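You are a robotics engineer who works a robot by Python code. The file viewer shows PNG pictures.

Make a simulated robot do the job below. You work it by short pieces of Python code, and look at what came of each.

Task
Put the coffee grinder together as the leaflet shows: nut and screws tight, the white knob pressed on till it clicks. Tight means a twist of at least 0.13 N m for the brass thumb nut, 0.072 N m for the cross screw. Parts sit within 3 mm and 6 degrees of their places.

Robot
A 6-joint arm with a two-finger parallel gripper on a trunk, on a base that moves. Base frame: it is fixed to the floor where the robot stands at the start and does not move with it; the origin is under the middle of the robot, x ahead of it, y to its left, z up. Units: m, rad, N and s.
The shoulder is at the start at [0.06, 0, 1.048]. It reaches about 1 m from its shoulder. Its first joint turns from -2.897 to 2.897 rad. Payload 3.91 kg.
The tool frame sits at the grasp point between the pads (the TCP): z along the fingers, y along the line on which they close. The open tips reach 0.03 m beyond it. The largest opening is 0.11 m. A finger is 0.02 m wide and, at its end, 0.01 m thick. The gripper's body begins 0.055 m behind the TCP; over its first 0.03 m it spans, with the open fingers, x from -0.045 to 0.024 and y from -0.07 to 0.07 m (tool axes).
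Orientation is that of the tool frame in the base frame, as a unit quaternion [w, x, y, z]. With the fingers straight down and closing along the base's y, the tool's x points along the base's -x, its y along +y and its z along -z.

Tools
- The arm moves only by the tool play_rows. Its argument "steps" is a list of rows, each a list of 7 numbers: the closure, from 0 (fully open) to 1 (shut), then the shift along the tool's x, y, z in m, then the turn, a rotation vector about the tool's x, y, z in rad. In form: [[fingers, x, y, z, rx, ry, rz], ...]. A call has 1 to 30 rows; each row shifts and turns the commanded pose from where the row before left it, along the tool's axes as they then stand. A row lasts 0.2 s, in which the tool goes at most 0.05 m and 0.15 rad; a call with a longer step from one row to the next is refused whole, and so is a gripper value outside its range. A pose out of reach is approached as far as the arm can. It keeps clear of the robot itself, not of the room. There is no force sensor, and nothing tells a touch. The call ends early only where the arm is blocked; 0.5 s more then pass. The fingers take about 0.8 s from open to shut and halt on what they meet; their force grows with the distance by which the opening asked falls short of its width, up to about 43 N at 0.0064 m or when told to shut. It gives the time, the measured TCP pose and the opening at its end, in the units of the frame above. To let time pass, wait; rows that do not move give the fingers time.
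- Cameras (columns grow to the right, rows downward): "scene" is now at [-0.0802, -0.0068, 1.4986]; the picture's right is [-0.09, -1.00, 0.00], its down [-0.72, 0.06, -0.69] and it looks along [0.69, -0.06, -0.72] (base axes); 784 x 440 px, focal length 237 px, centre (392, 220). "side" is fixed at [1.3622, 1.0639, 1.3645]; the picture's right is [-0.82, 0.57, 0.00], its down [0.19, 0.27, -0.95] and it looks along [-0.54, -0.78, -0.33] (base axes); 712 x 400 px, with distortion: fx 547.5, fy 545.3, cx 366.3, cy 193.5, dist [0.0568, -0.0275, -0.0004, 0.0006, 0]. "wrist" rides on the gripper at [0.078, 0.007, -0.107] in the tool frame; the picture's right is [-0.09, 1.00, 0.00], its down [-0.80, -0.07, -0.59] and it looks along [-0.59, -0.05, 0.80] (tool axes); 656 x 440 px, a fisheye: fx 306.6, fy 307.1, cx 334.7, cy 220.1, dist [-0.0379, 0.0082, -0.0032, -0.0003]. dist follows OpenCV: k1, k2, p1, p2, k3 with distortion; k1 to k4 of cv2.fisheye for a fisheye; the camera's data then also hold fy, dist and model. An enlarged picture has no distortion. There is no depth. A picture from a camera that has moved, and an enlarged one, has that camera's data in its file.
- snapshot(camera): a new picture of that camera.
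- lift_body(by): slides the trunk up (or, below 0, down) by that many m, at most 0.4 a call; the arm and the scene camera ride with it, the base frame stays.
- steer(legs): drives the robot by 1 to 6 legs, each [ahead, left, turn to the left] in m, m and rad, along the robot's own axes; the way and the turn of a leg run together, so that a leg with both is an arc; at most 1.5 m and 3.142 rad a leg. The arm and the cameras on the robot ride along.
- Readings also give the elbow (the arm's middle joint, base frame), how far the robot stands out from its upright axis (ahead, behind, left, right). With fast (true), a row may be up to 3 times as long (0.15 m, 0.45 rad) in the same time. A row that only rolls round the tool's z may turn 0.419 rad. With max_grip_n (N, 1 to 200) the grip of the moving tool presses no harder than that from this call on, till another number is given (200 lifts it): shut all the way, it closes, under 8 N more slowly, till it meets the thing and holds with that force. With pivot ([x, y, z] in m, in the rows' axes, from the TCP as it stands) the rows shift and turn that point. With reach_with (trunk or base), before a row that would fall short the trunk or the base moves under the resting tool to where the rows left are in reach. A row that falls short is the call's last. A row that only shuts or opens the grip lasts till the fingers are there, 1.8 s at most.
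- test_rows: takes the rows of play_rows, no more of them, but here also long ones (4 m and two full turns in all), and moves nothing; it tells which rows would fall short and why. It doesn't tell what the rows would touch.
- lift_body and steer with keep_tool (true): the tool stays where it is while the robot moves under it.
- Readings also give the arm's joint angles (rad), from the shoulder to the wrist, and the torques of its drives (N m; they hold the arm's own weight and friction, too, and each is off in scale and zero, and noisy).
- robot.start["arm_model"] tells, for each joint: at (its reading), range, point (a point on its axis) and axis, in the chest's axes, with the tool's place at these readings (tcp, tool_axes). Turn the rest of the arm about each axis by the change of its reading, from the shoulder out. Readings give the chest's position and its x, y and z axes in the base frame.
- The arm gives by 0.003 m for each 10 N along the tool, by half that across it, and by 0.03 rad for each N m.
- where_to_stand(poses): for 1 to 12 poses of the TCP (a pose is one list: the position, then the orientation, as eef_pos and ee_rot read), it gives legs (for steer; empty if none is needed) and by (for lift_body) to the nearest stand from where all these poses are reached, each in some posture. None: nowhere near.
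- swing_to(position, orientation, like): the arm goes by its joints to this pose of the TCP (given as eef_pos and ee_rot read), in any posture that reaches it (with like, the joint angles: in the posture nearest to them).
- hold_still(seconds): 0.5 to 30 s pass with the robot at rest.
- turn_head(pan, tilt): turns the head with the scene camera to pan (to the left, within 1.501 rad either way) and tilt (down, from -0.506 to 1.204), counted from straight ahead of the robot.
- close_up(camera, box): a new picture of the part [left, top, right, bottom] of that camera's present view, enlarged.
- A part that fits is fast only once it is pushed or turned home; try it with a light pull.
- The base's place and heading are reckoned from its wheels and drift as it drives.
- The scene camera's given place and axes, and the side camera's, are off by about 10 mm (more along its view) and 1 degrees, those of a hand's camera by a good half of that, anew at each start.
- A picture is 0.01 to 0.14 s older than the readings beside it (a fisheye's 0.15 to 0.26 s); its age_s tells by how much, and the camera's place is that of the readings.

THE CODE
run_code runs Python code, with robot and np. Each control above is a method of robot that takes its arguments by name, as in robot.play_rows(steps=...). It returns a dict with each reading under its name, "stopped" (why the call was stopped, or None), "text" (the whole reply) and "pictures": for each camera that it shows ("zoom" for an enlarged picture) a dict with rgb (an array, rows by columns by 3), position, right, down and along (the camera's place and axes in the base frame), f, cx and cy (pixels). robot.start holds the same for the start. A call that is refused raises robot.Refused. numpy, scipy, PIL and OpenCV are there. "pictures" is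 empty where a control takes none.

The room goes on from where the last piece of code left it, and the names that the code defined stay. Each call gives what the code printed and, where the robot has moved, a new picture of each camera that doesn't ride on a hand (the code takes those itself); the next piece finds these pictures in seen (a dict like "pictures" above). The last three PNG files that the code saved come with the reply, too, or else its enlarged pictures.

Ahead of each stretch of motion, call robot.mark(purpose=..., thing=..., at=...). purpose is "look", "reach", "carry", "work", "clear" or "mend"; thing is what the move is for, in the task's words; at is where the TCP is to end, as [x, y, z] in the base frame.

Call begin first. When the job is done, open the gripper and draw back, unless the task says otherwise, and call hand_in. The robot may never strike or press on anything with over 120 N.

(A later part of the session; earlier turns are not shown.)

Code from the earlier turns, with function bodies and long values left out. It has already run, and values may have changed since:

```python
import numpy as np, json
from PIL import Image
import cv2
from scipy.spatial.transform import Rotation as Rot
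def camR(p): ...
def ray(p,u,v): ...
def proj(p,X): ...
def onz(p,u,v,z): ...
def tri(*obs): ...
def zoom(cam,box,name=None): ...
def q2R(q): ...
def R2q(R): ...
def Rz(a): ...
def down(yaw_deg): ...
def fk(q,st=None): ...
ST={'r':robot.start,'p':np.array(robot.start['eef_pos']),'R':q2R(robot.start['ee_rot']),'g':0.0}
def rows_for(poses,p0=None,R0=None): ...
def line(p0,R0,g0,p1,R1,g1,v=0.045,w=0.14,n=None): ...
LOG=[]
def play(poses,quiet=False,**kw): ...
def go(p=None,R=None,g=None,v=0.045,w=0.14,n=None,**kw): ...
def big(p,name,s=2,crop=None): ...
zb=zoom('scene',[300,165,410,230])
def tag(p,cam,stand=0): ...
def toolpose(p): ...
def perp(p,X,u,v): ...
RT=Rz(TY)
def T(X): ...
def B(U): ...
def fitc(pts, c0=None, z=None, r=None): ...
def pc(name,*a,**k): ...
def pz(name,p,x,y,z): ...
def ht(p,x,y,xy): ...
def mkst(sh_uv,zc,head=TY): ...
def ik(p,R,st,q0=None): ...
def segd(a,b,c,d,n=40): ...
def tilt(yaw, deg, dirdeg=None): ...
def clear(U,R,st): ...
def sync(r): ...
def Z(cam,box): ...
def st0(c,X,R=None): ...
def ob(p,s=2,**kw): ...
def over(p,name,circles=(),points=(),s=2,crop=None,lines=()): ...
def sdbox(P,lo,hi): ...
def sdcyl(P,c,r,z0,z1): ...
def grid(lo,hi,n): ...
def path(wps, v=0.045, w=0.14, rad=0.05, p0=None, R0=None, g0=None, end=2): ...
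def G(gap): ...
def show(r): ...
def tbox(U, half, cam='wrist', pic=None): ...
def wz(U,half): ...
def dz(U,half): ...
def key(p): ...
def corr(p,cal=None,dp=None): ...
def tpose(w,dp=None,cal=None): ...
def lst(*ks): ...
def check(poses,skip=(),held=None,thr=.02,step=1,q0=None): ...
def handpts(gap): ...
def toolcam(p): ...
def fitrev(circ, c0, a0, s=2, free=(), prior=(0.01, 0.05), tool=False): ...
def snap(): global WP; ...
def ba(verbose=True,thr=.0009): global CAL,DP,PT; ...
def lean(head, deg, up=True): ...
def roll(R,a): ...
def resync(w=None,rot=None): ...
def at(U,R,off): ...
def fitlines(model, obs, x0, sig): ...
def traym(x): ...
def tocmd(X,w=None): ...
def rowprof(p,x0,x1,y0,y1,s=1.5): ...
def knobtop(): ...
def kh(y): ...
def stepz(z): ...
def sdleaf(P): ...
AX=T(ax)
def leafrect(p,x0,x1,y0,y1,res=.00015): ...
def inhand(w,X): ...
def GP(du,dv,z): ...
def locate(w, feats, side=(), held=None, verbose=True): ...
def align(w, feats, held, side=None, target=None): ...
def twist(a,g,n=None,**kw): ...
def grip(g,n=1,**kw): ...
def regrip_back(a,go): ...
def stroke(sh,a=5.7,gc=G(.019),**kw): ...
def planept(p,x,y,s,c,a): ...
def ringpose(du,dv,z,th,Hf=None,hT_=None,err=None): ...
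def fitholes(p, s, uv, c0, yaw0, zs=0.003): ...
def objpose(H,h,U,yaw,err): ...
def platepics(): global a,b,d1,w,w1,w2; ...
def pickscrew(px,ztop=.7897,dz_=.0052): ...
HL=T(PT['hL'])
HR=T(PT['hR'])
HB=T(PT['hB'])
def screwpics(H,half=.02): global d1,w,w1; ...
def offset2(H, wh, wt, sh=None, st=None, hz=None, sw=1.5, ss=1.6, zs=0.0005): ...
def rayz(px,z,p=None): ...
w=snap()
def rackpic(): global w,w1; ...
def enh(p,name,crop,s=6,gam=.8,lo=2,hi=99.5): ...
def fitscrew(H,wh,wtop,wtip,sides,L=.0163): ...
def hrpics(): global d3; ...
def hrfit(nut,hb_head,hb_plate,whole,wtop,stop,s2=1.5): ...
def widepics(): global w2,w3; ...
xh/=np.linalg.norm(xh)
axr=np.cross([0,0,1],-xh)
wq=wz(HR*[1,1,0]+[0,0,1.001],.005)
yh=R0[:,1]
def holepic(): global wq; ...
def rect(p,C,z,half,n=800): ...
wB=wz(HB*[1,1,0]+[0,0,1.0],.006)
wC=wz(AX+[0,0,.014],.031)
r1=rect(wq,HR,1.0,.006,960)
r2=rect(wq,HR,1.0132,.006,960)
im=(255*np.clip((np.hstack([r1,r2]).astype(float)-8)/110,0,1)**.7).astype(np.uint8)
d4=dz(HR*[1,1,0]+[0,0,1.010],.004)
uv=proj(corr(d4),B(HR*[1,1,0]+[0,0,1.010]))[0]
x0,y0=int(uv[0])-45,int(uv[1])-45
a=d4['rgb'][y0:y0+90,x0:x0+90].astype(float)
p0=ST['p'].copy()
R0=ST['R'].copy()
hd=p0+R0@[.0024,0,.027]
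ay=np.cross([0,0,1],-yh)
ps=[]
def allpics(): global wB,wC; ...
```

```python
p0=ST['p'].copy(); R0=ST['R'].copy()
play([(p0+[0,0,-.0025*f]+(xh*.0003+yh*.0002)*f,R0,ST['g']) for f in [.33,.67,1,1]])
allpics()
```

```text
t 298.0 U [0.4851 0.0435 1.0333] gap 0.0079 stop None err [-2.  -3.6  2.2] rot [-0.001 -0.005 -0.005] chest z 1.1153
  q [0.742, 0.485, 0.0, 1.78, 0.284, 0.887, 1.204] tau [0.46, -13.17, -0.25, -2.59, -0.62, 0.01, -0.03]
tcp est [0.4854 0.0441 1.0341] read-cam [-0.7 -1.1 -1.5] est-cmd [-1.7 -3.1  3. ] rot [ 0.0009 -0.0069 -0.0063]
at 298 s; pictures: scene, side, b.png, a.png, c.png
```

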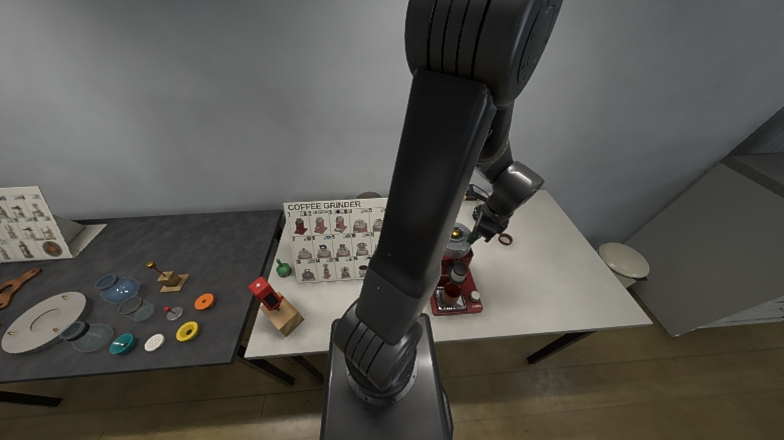

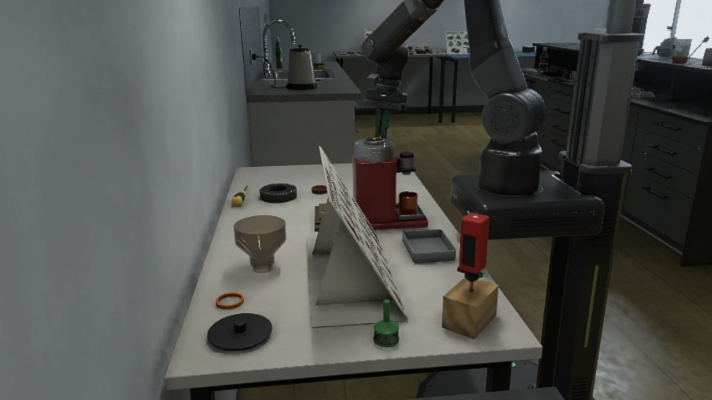

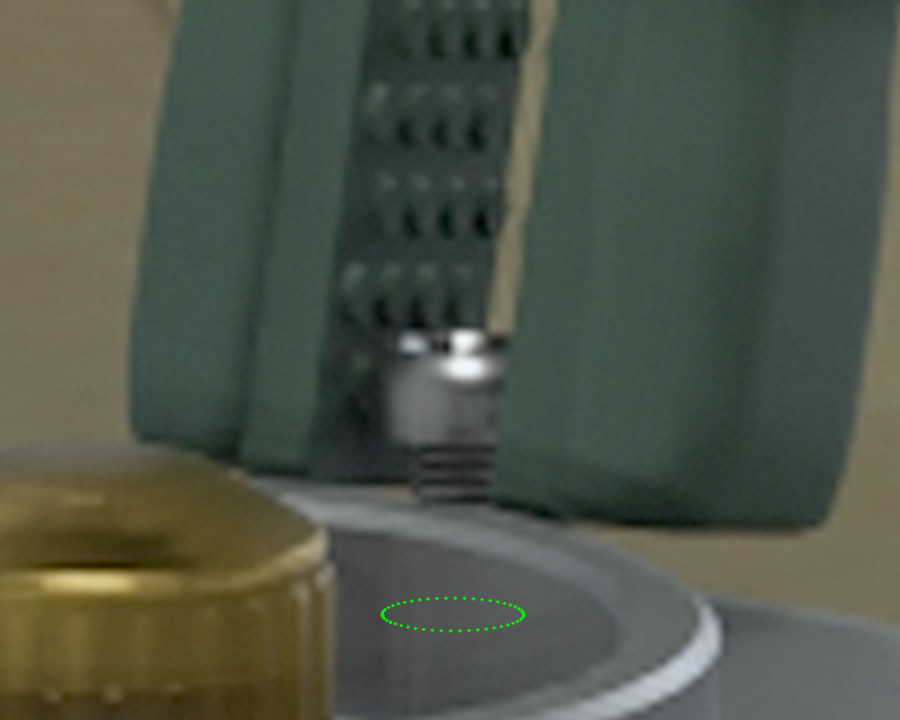

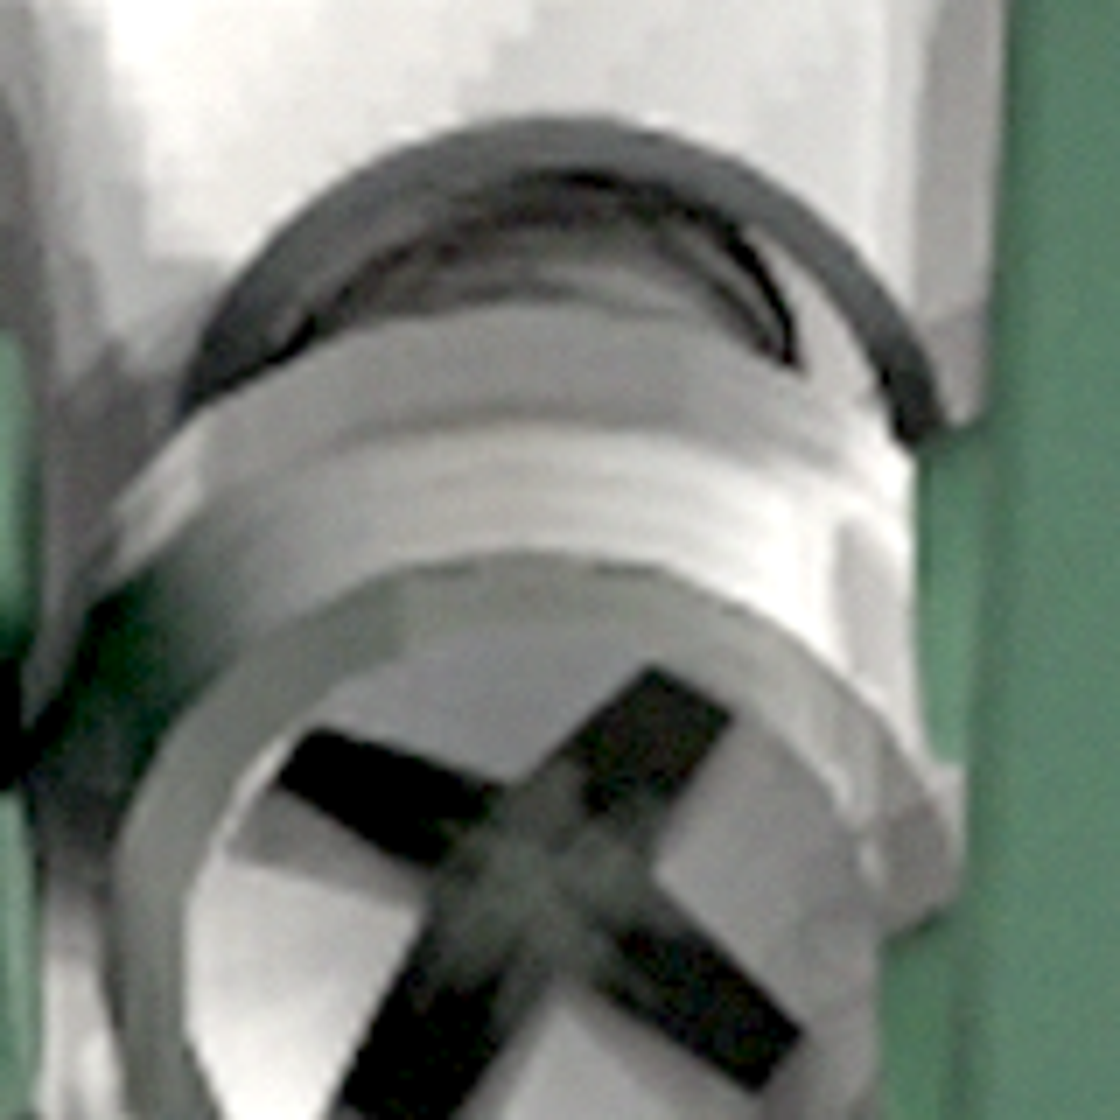

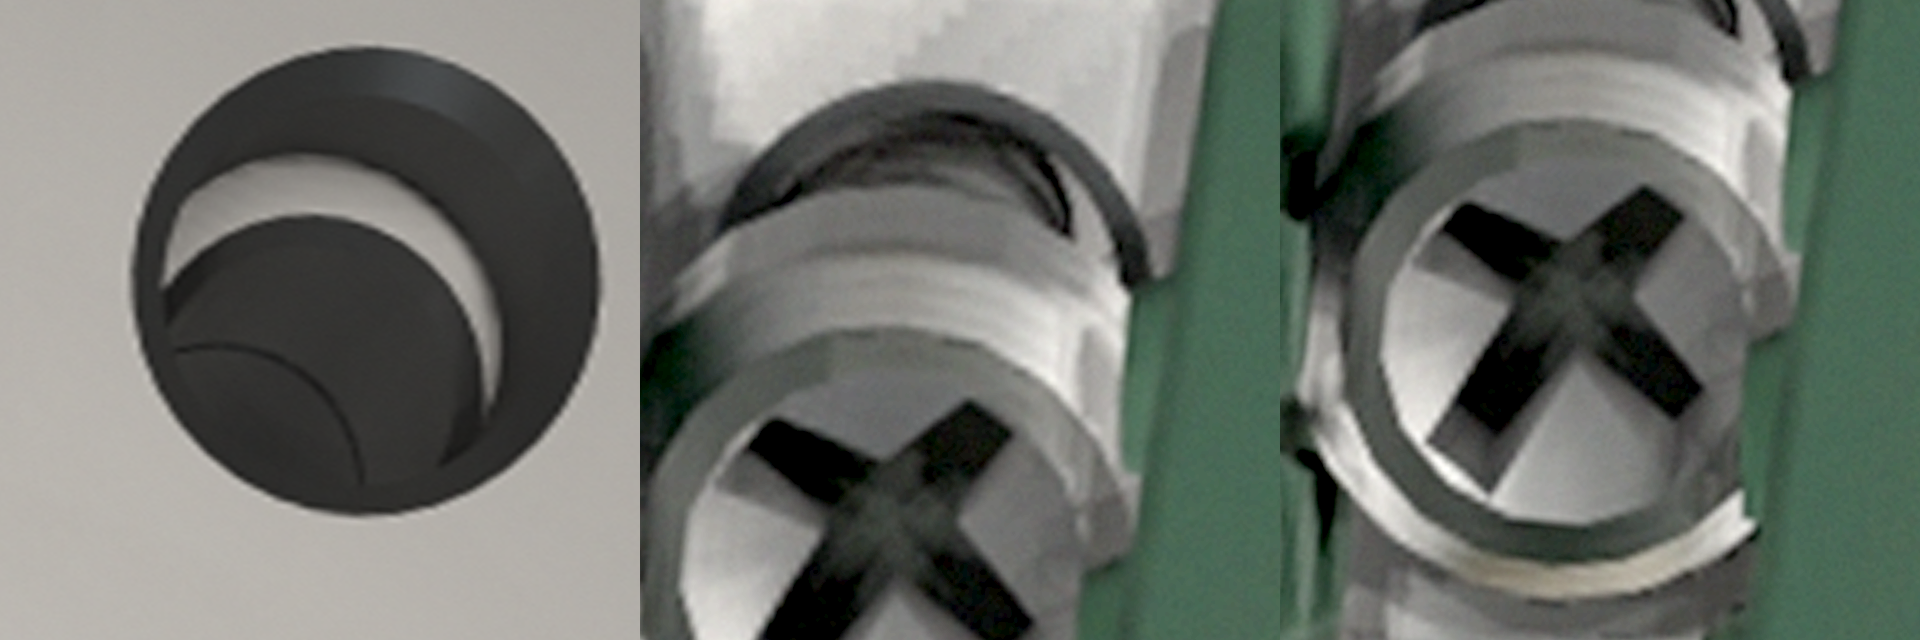

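```python
d5=dz(AX+[-.02,0,.008],.03); db=dict(d5); db['rgb']=(255*(d5['rgb']/255)**.6).astype(np.uint8)
over(db,'a.png',circles=[(B(HL*[1,1,0]+[0,0,1.0]),.0036),(B(HR*[1,1,0]+[0,0,1.0]),.0036)],points=[B(HL*[1,1,0]+[0,0,1.0+k*.005]) for k in range(4)]+[B(HR*[1,1,0]+[0,0,1.0+k*.005]) for k in range(4)],s=2.4)
wL=wz(HL*[1,1,0]+[0,0,1.003],.008); r=rect(wL,HL,1.0,.01,800); Image.fromarray((255*(r/255)**.7).astype(np.uint8)).save('b.png')
for l in LOG[-60:]:
    pass
print(len(LOG))
```

```text
154
at 298 s; pictures: a.png, b.png
```

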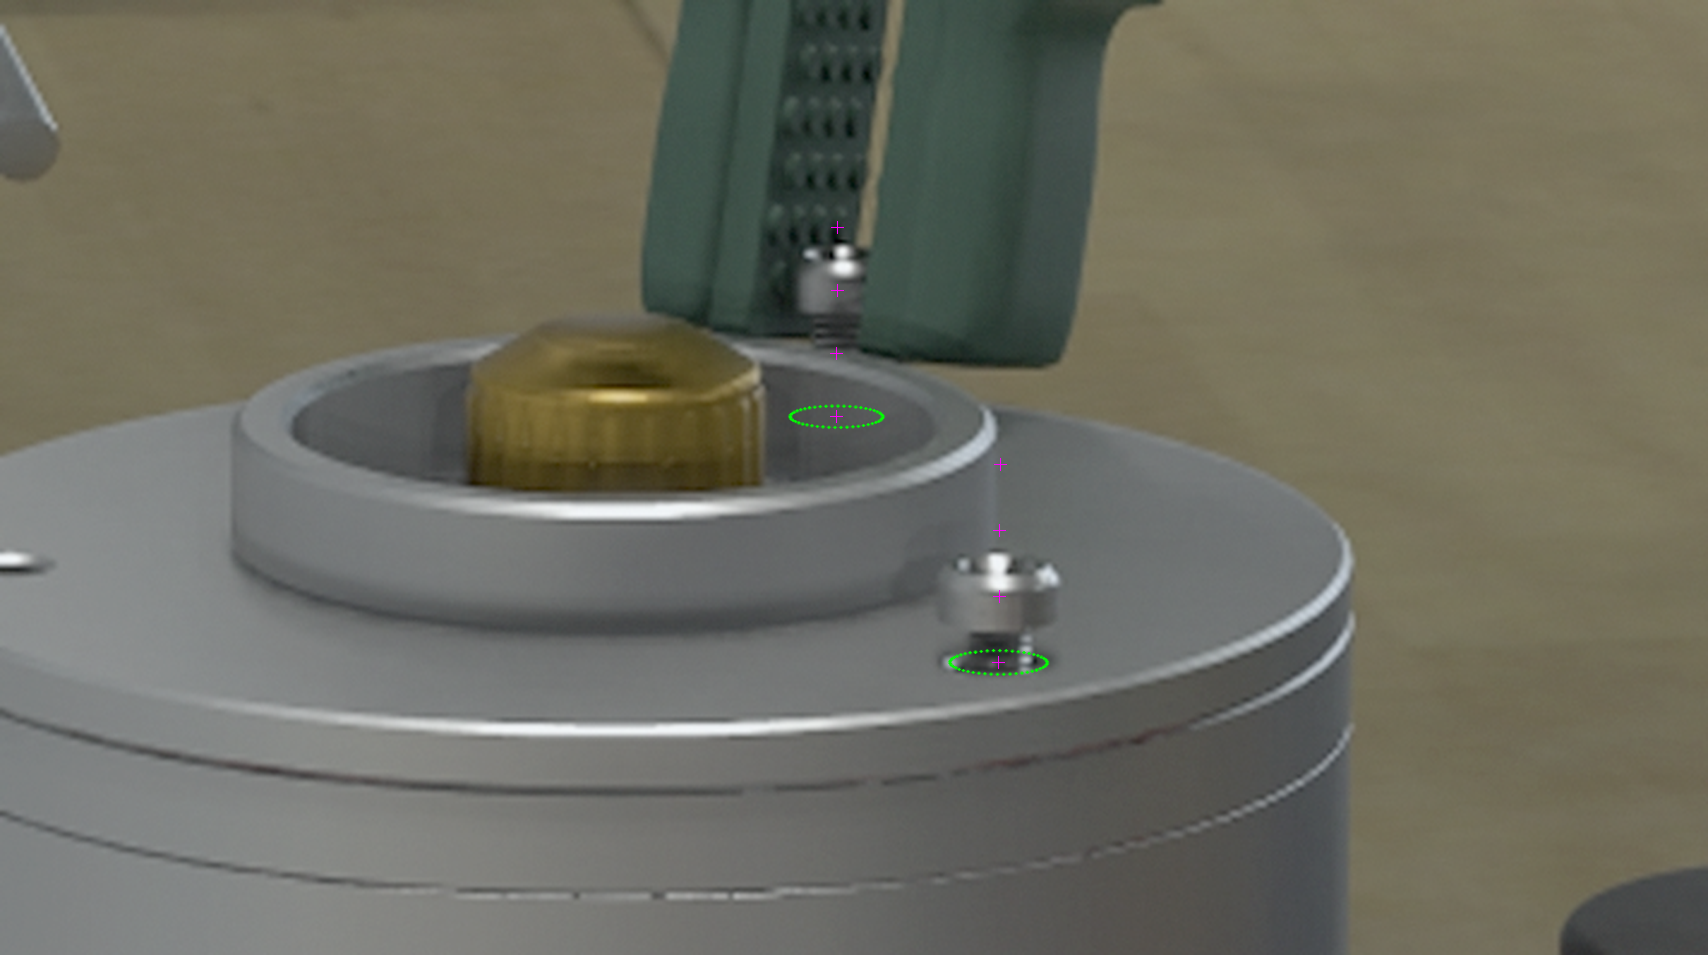

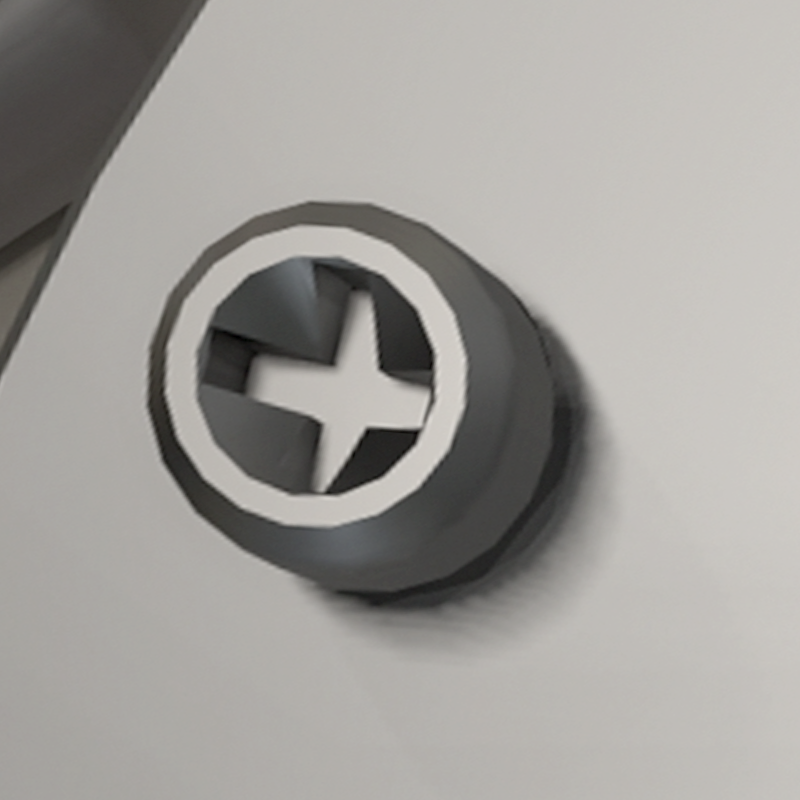

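```python
pics={k:v for k,v in globals().items() if isinstance(v,dict) and 'rgb' in v}
print([(k,v['rgb'].shape[:2],round(v['f'])) for k,v in pics.items()])
import os,glob
print(os.getcwd(),sorted(glob.glob('*.png'))[:60])
import re
for l in LOG[-48:]:
    m=re.findall(r'-?\d+\.\d+',l)
    print(l[:60].replace('\n',' '), end=' | ')
    i=l.find('eef_pos'); print(l[i:i+50].replace('\n',' '))
```

```text
(656, 656), 863), ('W12', (440, 656), 307), ('w18', (656, 656), 624), ('W13', (440, 656), 307), ('w19', (656, 656), 686), ('d13', (398, 712), 6386), ('W14', (440, 656), 307), ('w20', (656, 656), 676), ('d14', (398, 712), 6386), ('W15', (440, 656), 307), ('w21', (656, 656), 661), ('d15', (398, 712), 6386), ('W16', (440, 656), 307), ('w22', (656, 656), 930), ('d16', (398, 712), 6386), ('W17', (440, 656), 307), ('w23', (656, 656), 1482), ('W18', (440, 656), 307), ('w24', (656, 656), 1594), ('d17', (398, 712), 8405), ('d18', (398, 712), 8405), ('W19', (440, 656), 307), ('w25', (656, 656), 1503), ('d19', (398, 712), 8405), ('d20', (398, 712), 8405), ('W20', (440, 656), 307), ('w26', (656, 656), 910), ('W21', (440, 656), 307), ('w27', (656, 656), 822), ('W22', (440, 656), 307), ('w28', (656, 656), 652), ('d21', (398, 712), 6386), ('w29', (656, 656), 793), ('w30', (656, 656), 1305), ('W23', (440, 656), 307), ('w31', (656, 656), 631), ('d22', (398, 712), 6386), ('W24', (440, 656), 307), ('w32', (656, 656), 1127), ('s4', (440, 784), 1604), ('W25', (440, 656), 307), ('w33', (656, 656), 1267), ('d23', (398, 712), 7061), ('W26', (440, 656), 307), ('w34', (656, 656), 1127), ('d24', (398, 712), 8405), ('d25', (398, 712), 8405), ('W27', (440, 656), 307), ('w35', (656, 656), 1181), ('W28', (440, 656), 307), ('w36', (656, 656), 1550), ('w37', (656, 656), 2447), ('W29', (440, 656), 307), ('w38',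 (656, 656), 753), ('d26', (398, 712), 8405), ('W30', (440, 656), 307), ('W31', (440, 656), 307), ('W32', (440, 656), 307), ('w39', (656, 656), 1194), ('q_', (656, 656), 1194), ('W33', (440, 656), 307), ('w40', (656, 656), 1271), ('W34', (440, 656), 307), ('w41', (656, 656), 889), ('d27', (398, 712), 8405), ('W35', (440, 656), 307), ('W36', (440, 656), 307), ('w42', (656, 656), 1570), ('d28', (398, 712), 8405), ('W37', (440, 656), 307), ('d29', (398, 712), 8405), ('w43', (656, 656), 1470), ('W38', (440, 656), 307), ('w44', (656, 656), 856), ('d30', (398, 712), 8405), ('W39', (440, 656), 307), ('w45', (656, 656), 869), ('d31', (398, 712), 8405), ('W40', (440, 656), 307), ('wa', (656, 656), 2447), ('wb', (656, 656), 2447), ('wc', (656, 656), 2447), ('qq', (656, 656), 2447), ('WS', (440, 656), 307), ('wsz', (656, 656), 353), ('w2b', (656, 656), 1360), ('qw', (656, 656), 2364), ('wn', (656, 656), 2447), ('wq', (656, 656), 2447), ('wB', (656, 656), 2447), ('wC', (656, 656), 1035), ('wN', (656, 656), 2447), ('db', (398, 712), 8405), ('wL', (656, 656), 2447)]
/workdir/runs/start0 ['a.png', 'b.png', 'c.png', 'w.png']
time_s: 235.7 eef_pos: [0.4978, -0.1581, 1.0346] ee_rot: [0. | eef_pos: [0.4978, -0.1581, 1.0346] ee_rot: [0.0, 0
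time_s: 237.1 eef_pos: [0.4969, -0.1581, 1.0329] ee_rot: [-0 | eef_pos: [0.4969, -0.1581, 1.0329] ee_rot: [-0.001
time_s: 237.6 eef_pos: [0.4973, -0.1577, 1.0328] ee_rot: [0. | eef_pos: [0.4973, -0.1577, 1.0328] ee_rot: [0.0, 0
time_s: 238.7 eef_pos: [0.4973, -0.1574, 1.0305] ee_rot: [0. | eef_pos: [0.4973, -0.1574, 1.0305] ee_rot: [0.003,
time_s: 239.8 eef_pos: [0.4981, -0.1571, 1.0309] ee_rot: [0. | eef_pos: [0.4981, -0.1571, 1.0309] ee_rot: [0.003,
time_s: 240.4 eef_pos: [0.4981, -0.1562, 1.0309] ee_rot: [0. | eef_pos: [0.4981, -0.1562, 1.0309] ee_rot: [0.002,
time_s: 242.5 eef_pos: [0.4977, -0.1588, 1.0305] ee_rot: [0. | eef_pos: [0.4977, -0.1588, 1.0305] ee_rot: [0.001,
time_s: 243.5 eef_pos: [0.4976, -0.1584, 1.0309] ee_rot: [0. | eef_pos: [0.4976, -0.1584, 1.0309] ee_rot: [0.0, 0
time_s: 248.4 eef_pos: [0.5757, -0.3179, 0.8284] ee_rot: [0. | eef_pos: [0.5757, -0.3179, 0.8284] ee_rot: [0.002,
time_s: 249.6 eef_pos: [0.5772, -0.3204, 0.8138] ee_rot: [-0 | eef_pos: [0.5772, -0.3204, 0.8138] ee_rot: [-0.002
time_s: 250.8 eef_pos: [0.5766, -0.3199, 0.813] ee_rot: [0.0 | eef_pos: [0.5766, -0.3199, 0.813] ee_rot: [0.002, 
time_s: 254.8 eef_pos: [0.4952, -0.1102, 1.052] ee_rot: [0.0 | eef_pos: [0.4952, -0.1102, 1.052] ee_rot: [0.0, 0.
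time_s: 255.9 eef_pos: [0.4952, -0.1129, 1.0442] ee_rot: [0. | eef_pos: [0.4952, -0.1129, 1.0442] ee_rot: [0.0, 0
time_s: 256.6 eef_pos: [0.4945, -0.1131, 1.043] ee_rot: [0.0 | eef_pos: [0.4945, -0.1131, 1.043] ee_rot: [0.0, 0.
time_s: 257.6 eef_pos: [0.4938, -0.113, 1.0382] ee_rot: [0.0 | eef_pos: [0.4938, -0.113, 1.0382] ee_rot: [0.0, 0.
time_s: 258.2 eef_pos: [0.4938, -0.1128, 1.0382] ee_rot: [0. | eef_pos: [0.4938, -0.1128, 1.0382] ee_rot: [0.002,
time_s: 259.0 eef_pos: [0.4958, -0.1123, 1.0356] ee_rot: [0. | eef_pos: [0.4958, -0.1123, 1.0356] ee_rot: [0.0, 0
time_s: 259.9 eef_pos: [0.4953, -0.112, 1.0332] ee_rot: [0.0 | eef_pos: [0.4953, -0.112, 1.0332] ee_rot: [0.001, 
time_s: 260.8 eef_pos: [0.4951, -0.112, 1.0333] ee_rot: [0.0 | eef_pos: [0.4951, -0.112, 1.0333] ee_rot: [0.0, 0.
time_s: 264.6 eef_pos: [0.5967, -0.2824, 0.8229] ee_rot: [0. | eef_pos: [0.5967, -0.2824, 0.8229] ee_rot: [0.0, 0
time_s: 265.6 eef_pos: [0.5965, -0.2857, 0.8148] ee_rot: [-0 | eef_pos: [0.5965, -0.2857, 0.8148] ee_rot: [-0.002
time_s: 267.1 eef_pos: [0.5964, -0.2852, 0.815] ee_rot: [0.0 | eef_pos: [0.5964, -0.2852, 0.815] ee_rot: [0.0, 0.
time_s: 270.1 eef_pos: [0.4572, -0.1833, 1.0468] ee_rot: [0. | eef_pos: [0.4572, -0.1833, 1.0468] ee_rot: [0.002,
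time_s: 271.2 eef_pos: [0.4613, -0.1817, 1.044] ee_rot: [0.0 | eef_pos: [0.4613, -0.1817, 1.044] ee_rot: [0.002, 
time_s: 272.5 eef_pos: [0.4607, -0.1823, 1.0396] ee_rot: [0. | eef_pos: [0.4607, -0.1823, 1.0396] ee_rot: [0.003,
time_s: 273.2 eef_pos: [0.4598, -0.1815, 1.0425] ee_rot: [0. | eef_pos: [0.4598, -0.1815, 1.0425] ee_rot: [0.002,
time_s: 274.1 eef_pos: [0.4611, -0.1814, 1.0409] ee_rot: [0. | eef_pos: [0.4611, -0.1814, 1.0409] ee_rot: [0.028,
time_s: 275.2 eef_pos: [0.4612, -0.1805, 1.0367] ee_rot: [0. | eef_pos: [0.4612, -0.1805, 1.0367] ee_rot: [0.027,
time_s: 276.0 eef_pos: [0.4612, -0.1828, 1.034] ee_rot: [0.0 | eef_pos: [0.4612, -0.1828, 1.034] ee_rot: [0.028, 
time_s: 276.9 eef_pos: [0.4624, -0.1813, 1.0336] ee_rot: [0. | eef_pos: [0.4624, -0.1813, 1.0336] ee_rot: [0.027,
time_s: 278.0 eef_pos: [0.4623, -0.1808, 1.0335] ee_rot: [0. | eef_pos: [0.4623, -0.1808, 1.0335] ee_rot: [0.028,
time_s: 278.8 eef_pos: [0.461, -0.1808, 1.0326] ee_rot: [0.0 | eef_pos: [0.461, -0.1808, 1.0326] ee_rot: [0.028, 
time_s: 280.6 eef_pos: [0.4633, -0.1796, 1.0378] ee_rot: [0. | eef_pos: [0.4633, -0.1796, 1.0378] ee_rot: [0.026,
time_s: 282.3 eef_pos: [0.4561, -0.1854, 1.0397] ee_rot: [0. | eef_pos: [0.4561, -0.1854, 1.0397] ee_rot: [0.001,
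time_s: 283.3 eef_pos: [0.4572, -0.1846, 1.036] ee_rot: [0.0 | eef_pos: [0.4572, -0.1846, 1.036] ee_rot: [0.0, 0.
time_s: 284.4 eef_pos: [0.4557, -0.185, 1.0379] ee_rot: [0.0 | eef_pos: [0.4557, -0.185, 1.0379] ee_rot: [0.0, 0.
time_s: 285.5 eef_pos: [0.4533, -0.1861, 1.0381] ee_rot: [-0 | eef_pos: [0.4533, -0.1861, 1.0381] ee_rot: [-0.015
time_s: 286.0 eef_pos: [0.4559, -0.1853, 1.0387] ee_rot: [-0 | eef_pos: [0.4559, -0.1853, 1.0387] ee_rot: [-0.015
time_s: 286.7 eef_pos: [0.4553, -0.1853, 1.0373] ee_rot: [-0 | eef_pos: [0.4553, -0.1853, 1.0373] ee_rot: [-0.015
time_s: 287.4 eef_pos: [0.4554, -0.1853, 1.0371] ee_rot: [-0 | eef_pos: [0.4554, -0.1853, 1.0371] ee_rot: [-0.015
time_s: 288.7 eef_pos: [0.451, -0.1874, 1.0349] ee_rot: [-0. | eef_pos: [0.451, -0.1874, 1.0349] ee_rot: [-0.025,
time_s: 289.8 eef_pos: [0.4511, -0.1875, 1.0349] ee_rot: [-0 | eef_pos: [0.4511, -0.1875, 1.0349] ee_rot: [-0.025
time_s: 290.9 eef_pos: [0.4514, -0.1874, 1.0349] ee_rot: [-0 | eef_pos: [0.4514, -0.1874, 1.0349] ee_rot: [-0.025
time_s: 292.0 eef_pos: [0.454, -0.1872, 1.0355] ee_rot: [-0. | eef_pos: [0.454, -0.1872, 1.0355] ee_rot: [-0.025,
time_s: 293.3 eef_pos: [0.4542, -0.1868, 1.0355] ee_rot: [-0 | eef_pos: [0.4542, -0.1868, 1.0355] ee_rot: [-0.024
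time_s: 294.8 eef_pos: [0.4523, -0.1867, 1.036] ee_rot: [-0. | eef_pos: [0.4523, -0.1867, 1.036] ee_rot: [-0.031,
time_s: 297.1 eef_pos: [0.4506, -0.1854, 1.0334] ee_rot: [-0 | eef_pos: [0.4506, -0.1854, 1.0334] ee_rot: [-0.006
time_s: 298.0 eef_pos: [0.4504, -0.1854, 1.0333] ee_rot: [-0 | eef_pos: [0.4504, -0.1854, 1.0333] ee_rot: [-0.004
at 298 s; pictures: none, as the robot has not moved
```

```python
def avg(U,half,n=4):
    ps=[wz(U,half) for _ in range(n)]; p=dict(ps[0]); p['rgb']=np.mean([q['rgb'].astype(np.float32) for q in ps],0); return p
wq=avg(HR*[1,1,0]+[0,0,1.001],.005)
def ff(r,lo=8,hi=100,g=.7): return (255*np.clip((r.astype(float)-lo)/(hi-lo),0,1)**g).astype(np.uint8)
r=rect(wq,HR+[.0008,.0012,0],.9951,.005,1280)
Image.fromarray(ff(r)).save('a.png')
wC=wz(AX+[0,0,.014],.031)
Image.fromarray((255*(rect(wC,AX,1.0095,.032,1280)/255)**.7).astype(np.uint8)).save('b.png')
print(T(corr(w)['position']))
```

```text
[0.5171 0.0788 1.1506]
at 298 s; pictures: a.png, b.png
```

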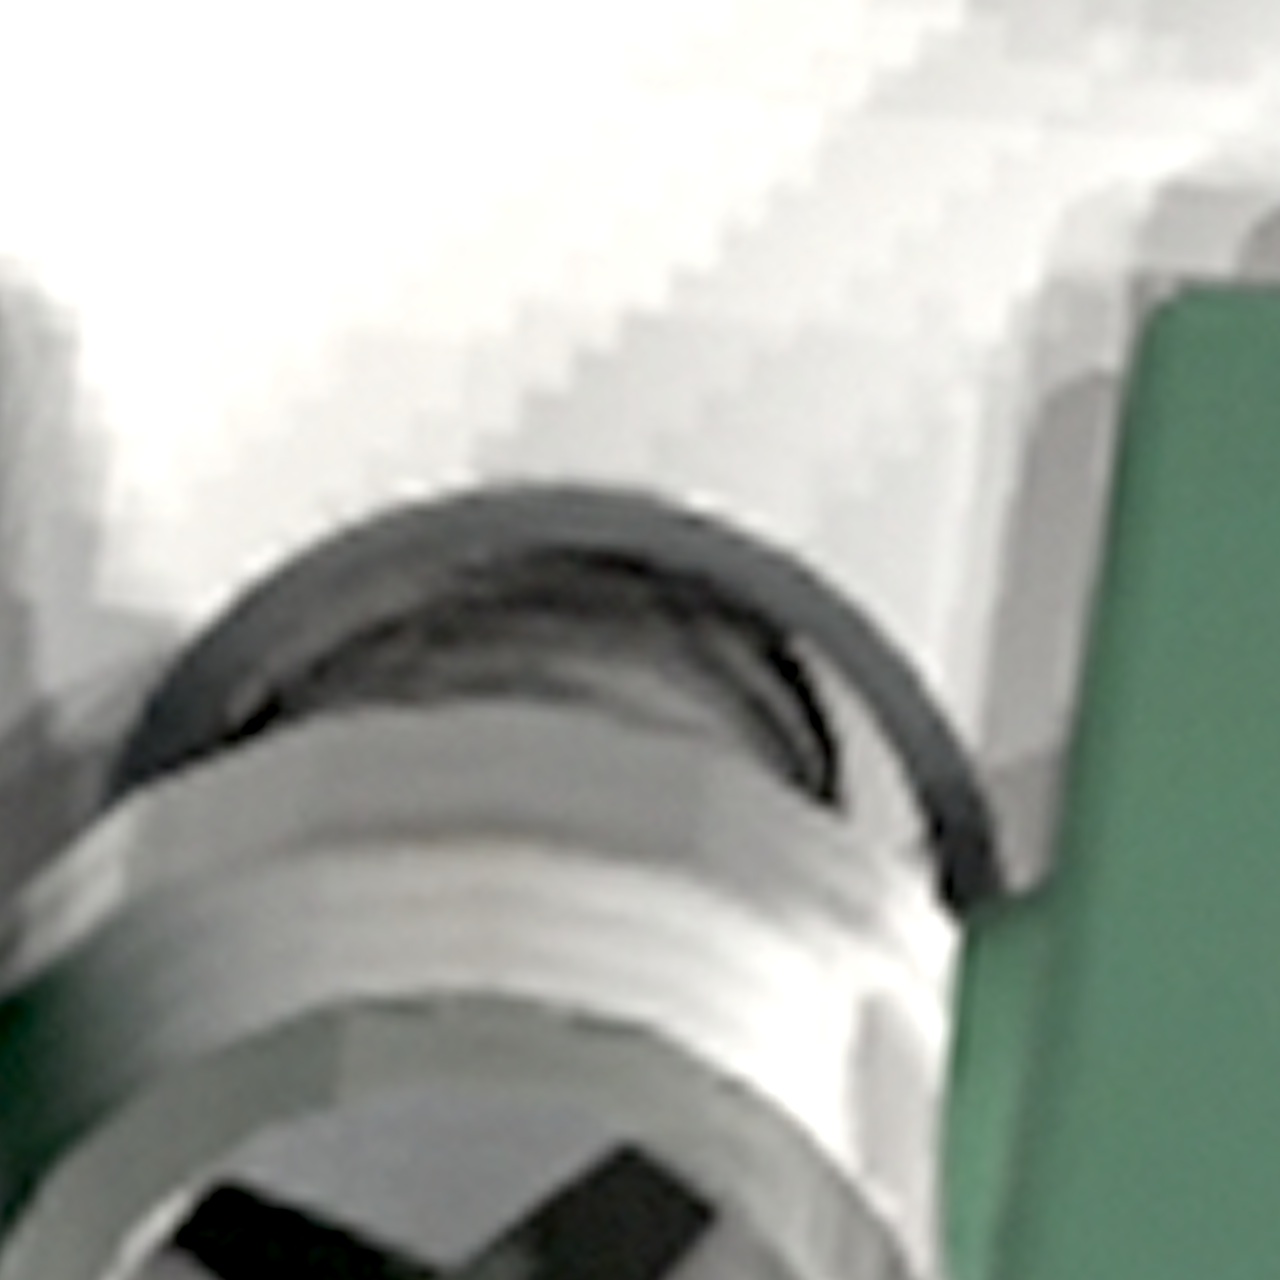

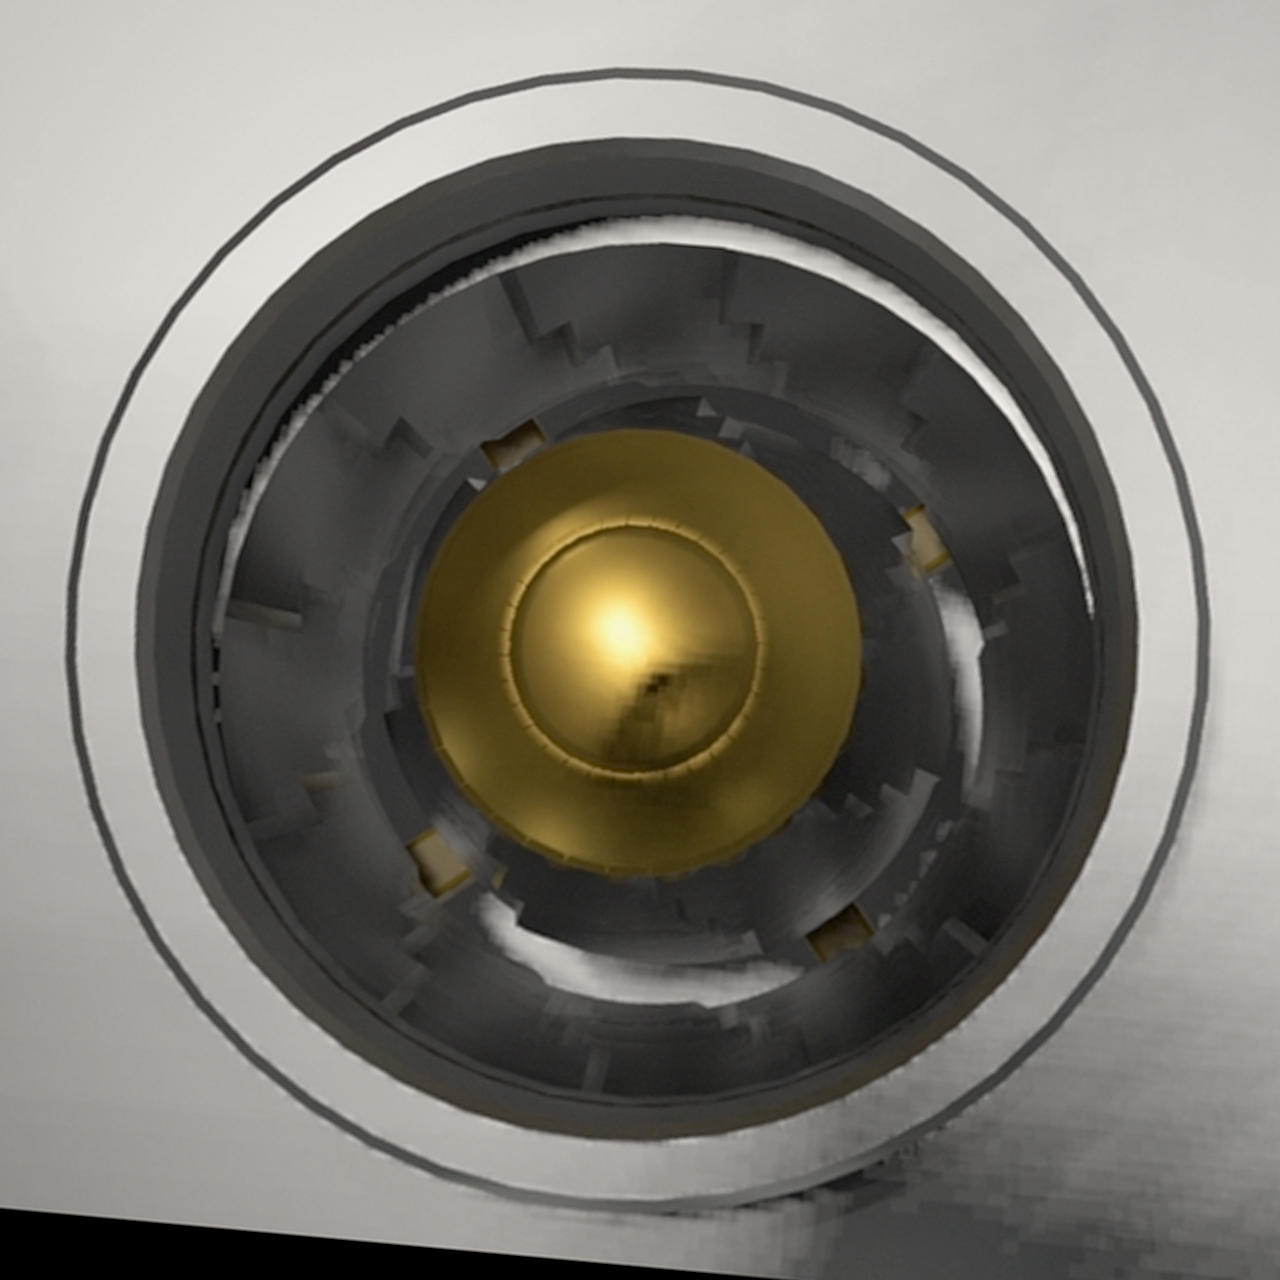

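```python
L=leafrect(zb,0,.419,0,.30,res=.0003); print(L.shape)
Image.fromarray(L).save('a.png')
```

```text
(1000, 1397, 3)
at 298 s; pictures: a.png
```

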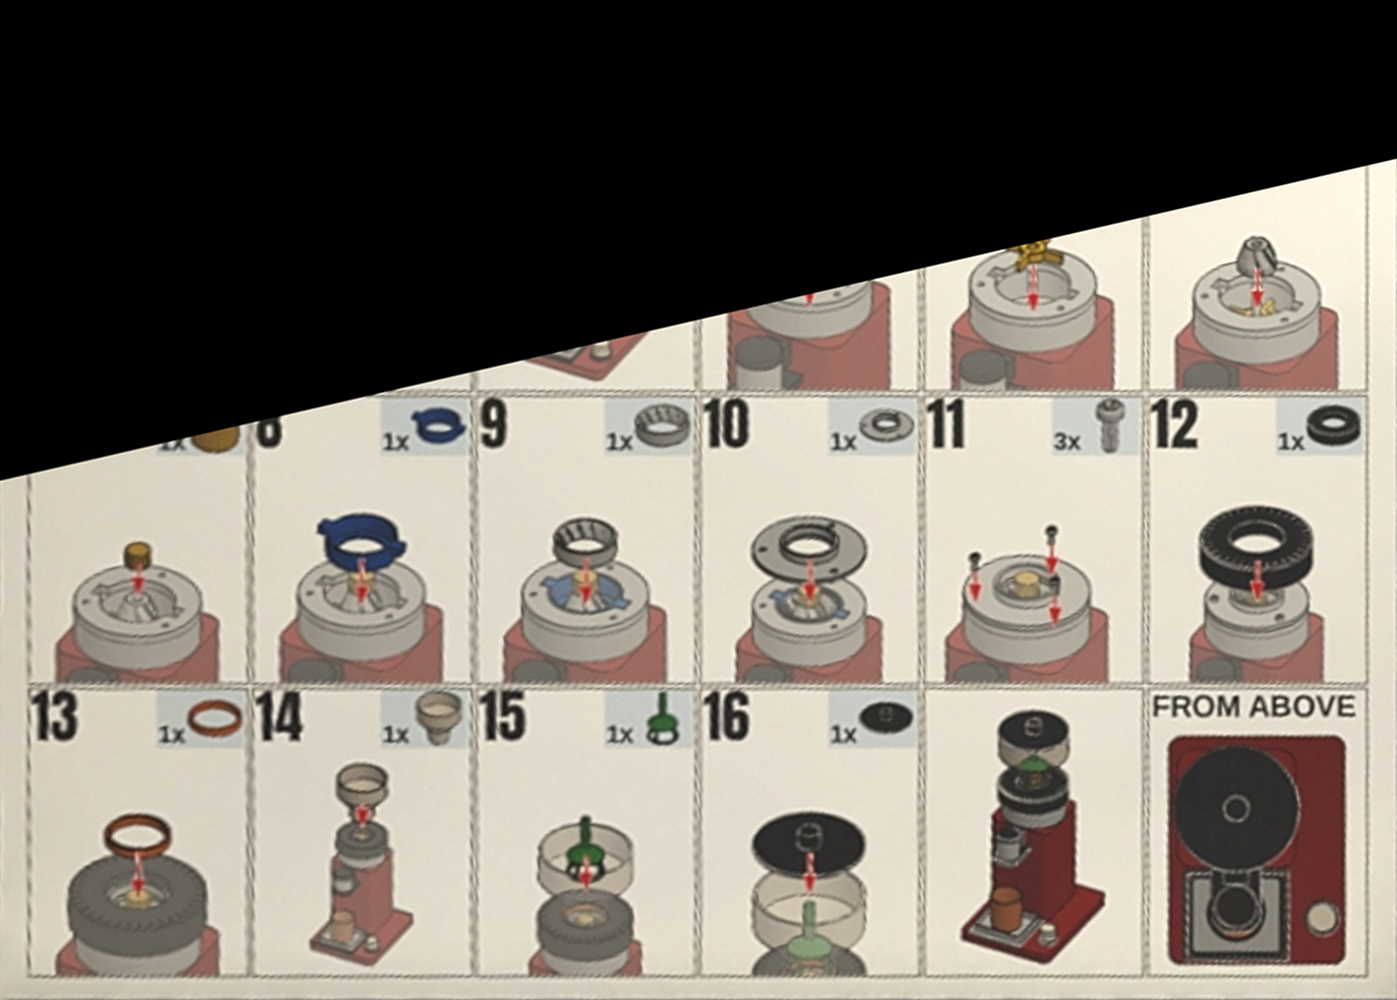

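```python
p0=ST['p'].copy(); R0=ST['R'].copy()
play([(p0+[0,0,.0005*f]+(xh*.0015+yh*.0001)*f,R0,ST['g']) for f in [.2,.4,.6,.8,1,1,1]])
def allpics():
    global wB,wq
    hrpics(); wq=avg(HR*[1,1,0]+[0,0,1.001],.005,3)
    Image.fromarray(ff(rect(wq,HR+[.0003,.0005,0],.9951,.005,1280))).save('a.png')
    wB=wz(HB*[1,1,0]+[0,0,1.0],.006)
    r1=rect(wB,HB,.9954,.005,640); r2=rect(wq,HR,1.0,.005,640); r3=rect(wq,HR,1.0132,.005,640)
    Image.fromarray(np.hstack([r1,ff(r2),ff(r3)])).save('c.png')
allpics()
```

```text
t 299.5 U [0.4854 0.0437 1.0334] gap 0.0079 stop None err [-2.6 -4.7  1.8] rot [ 0.    -0.004 -0.005] chest z 1.1152
  q [0.738, 0.485, 0.0, 1.78, 0.279, 0.885, 1.21] tau [-0.84, -15.7, -0.35, -3.66, -0.1, 0.1, 0.03]
tcp est [0.4858 0.0438 1.0329] read-cam [-0.8 -0.3  1. ] est-cmd [-2.2 -4.5  1.3] rot [-0.0008 -0.0038 -0.006 ]
at 300 s; pictures: scene, side, b.png, a.png, c.png
```

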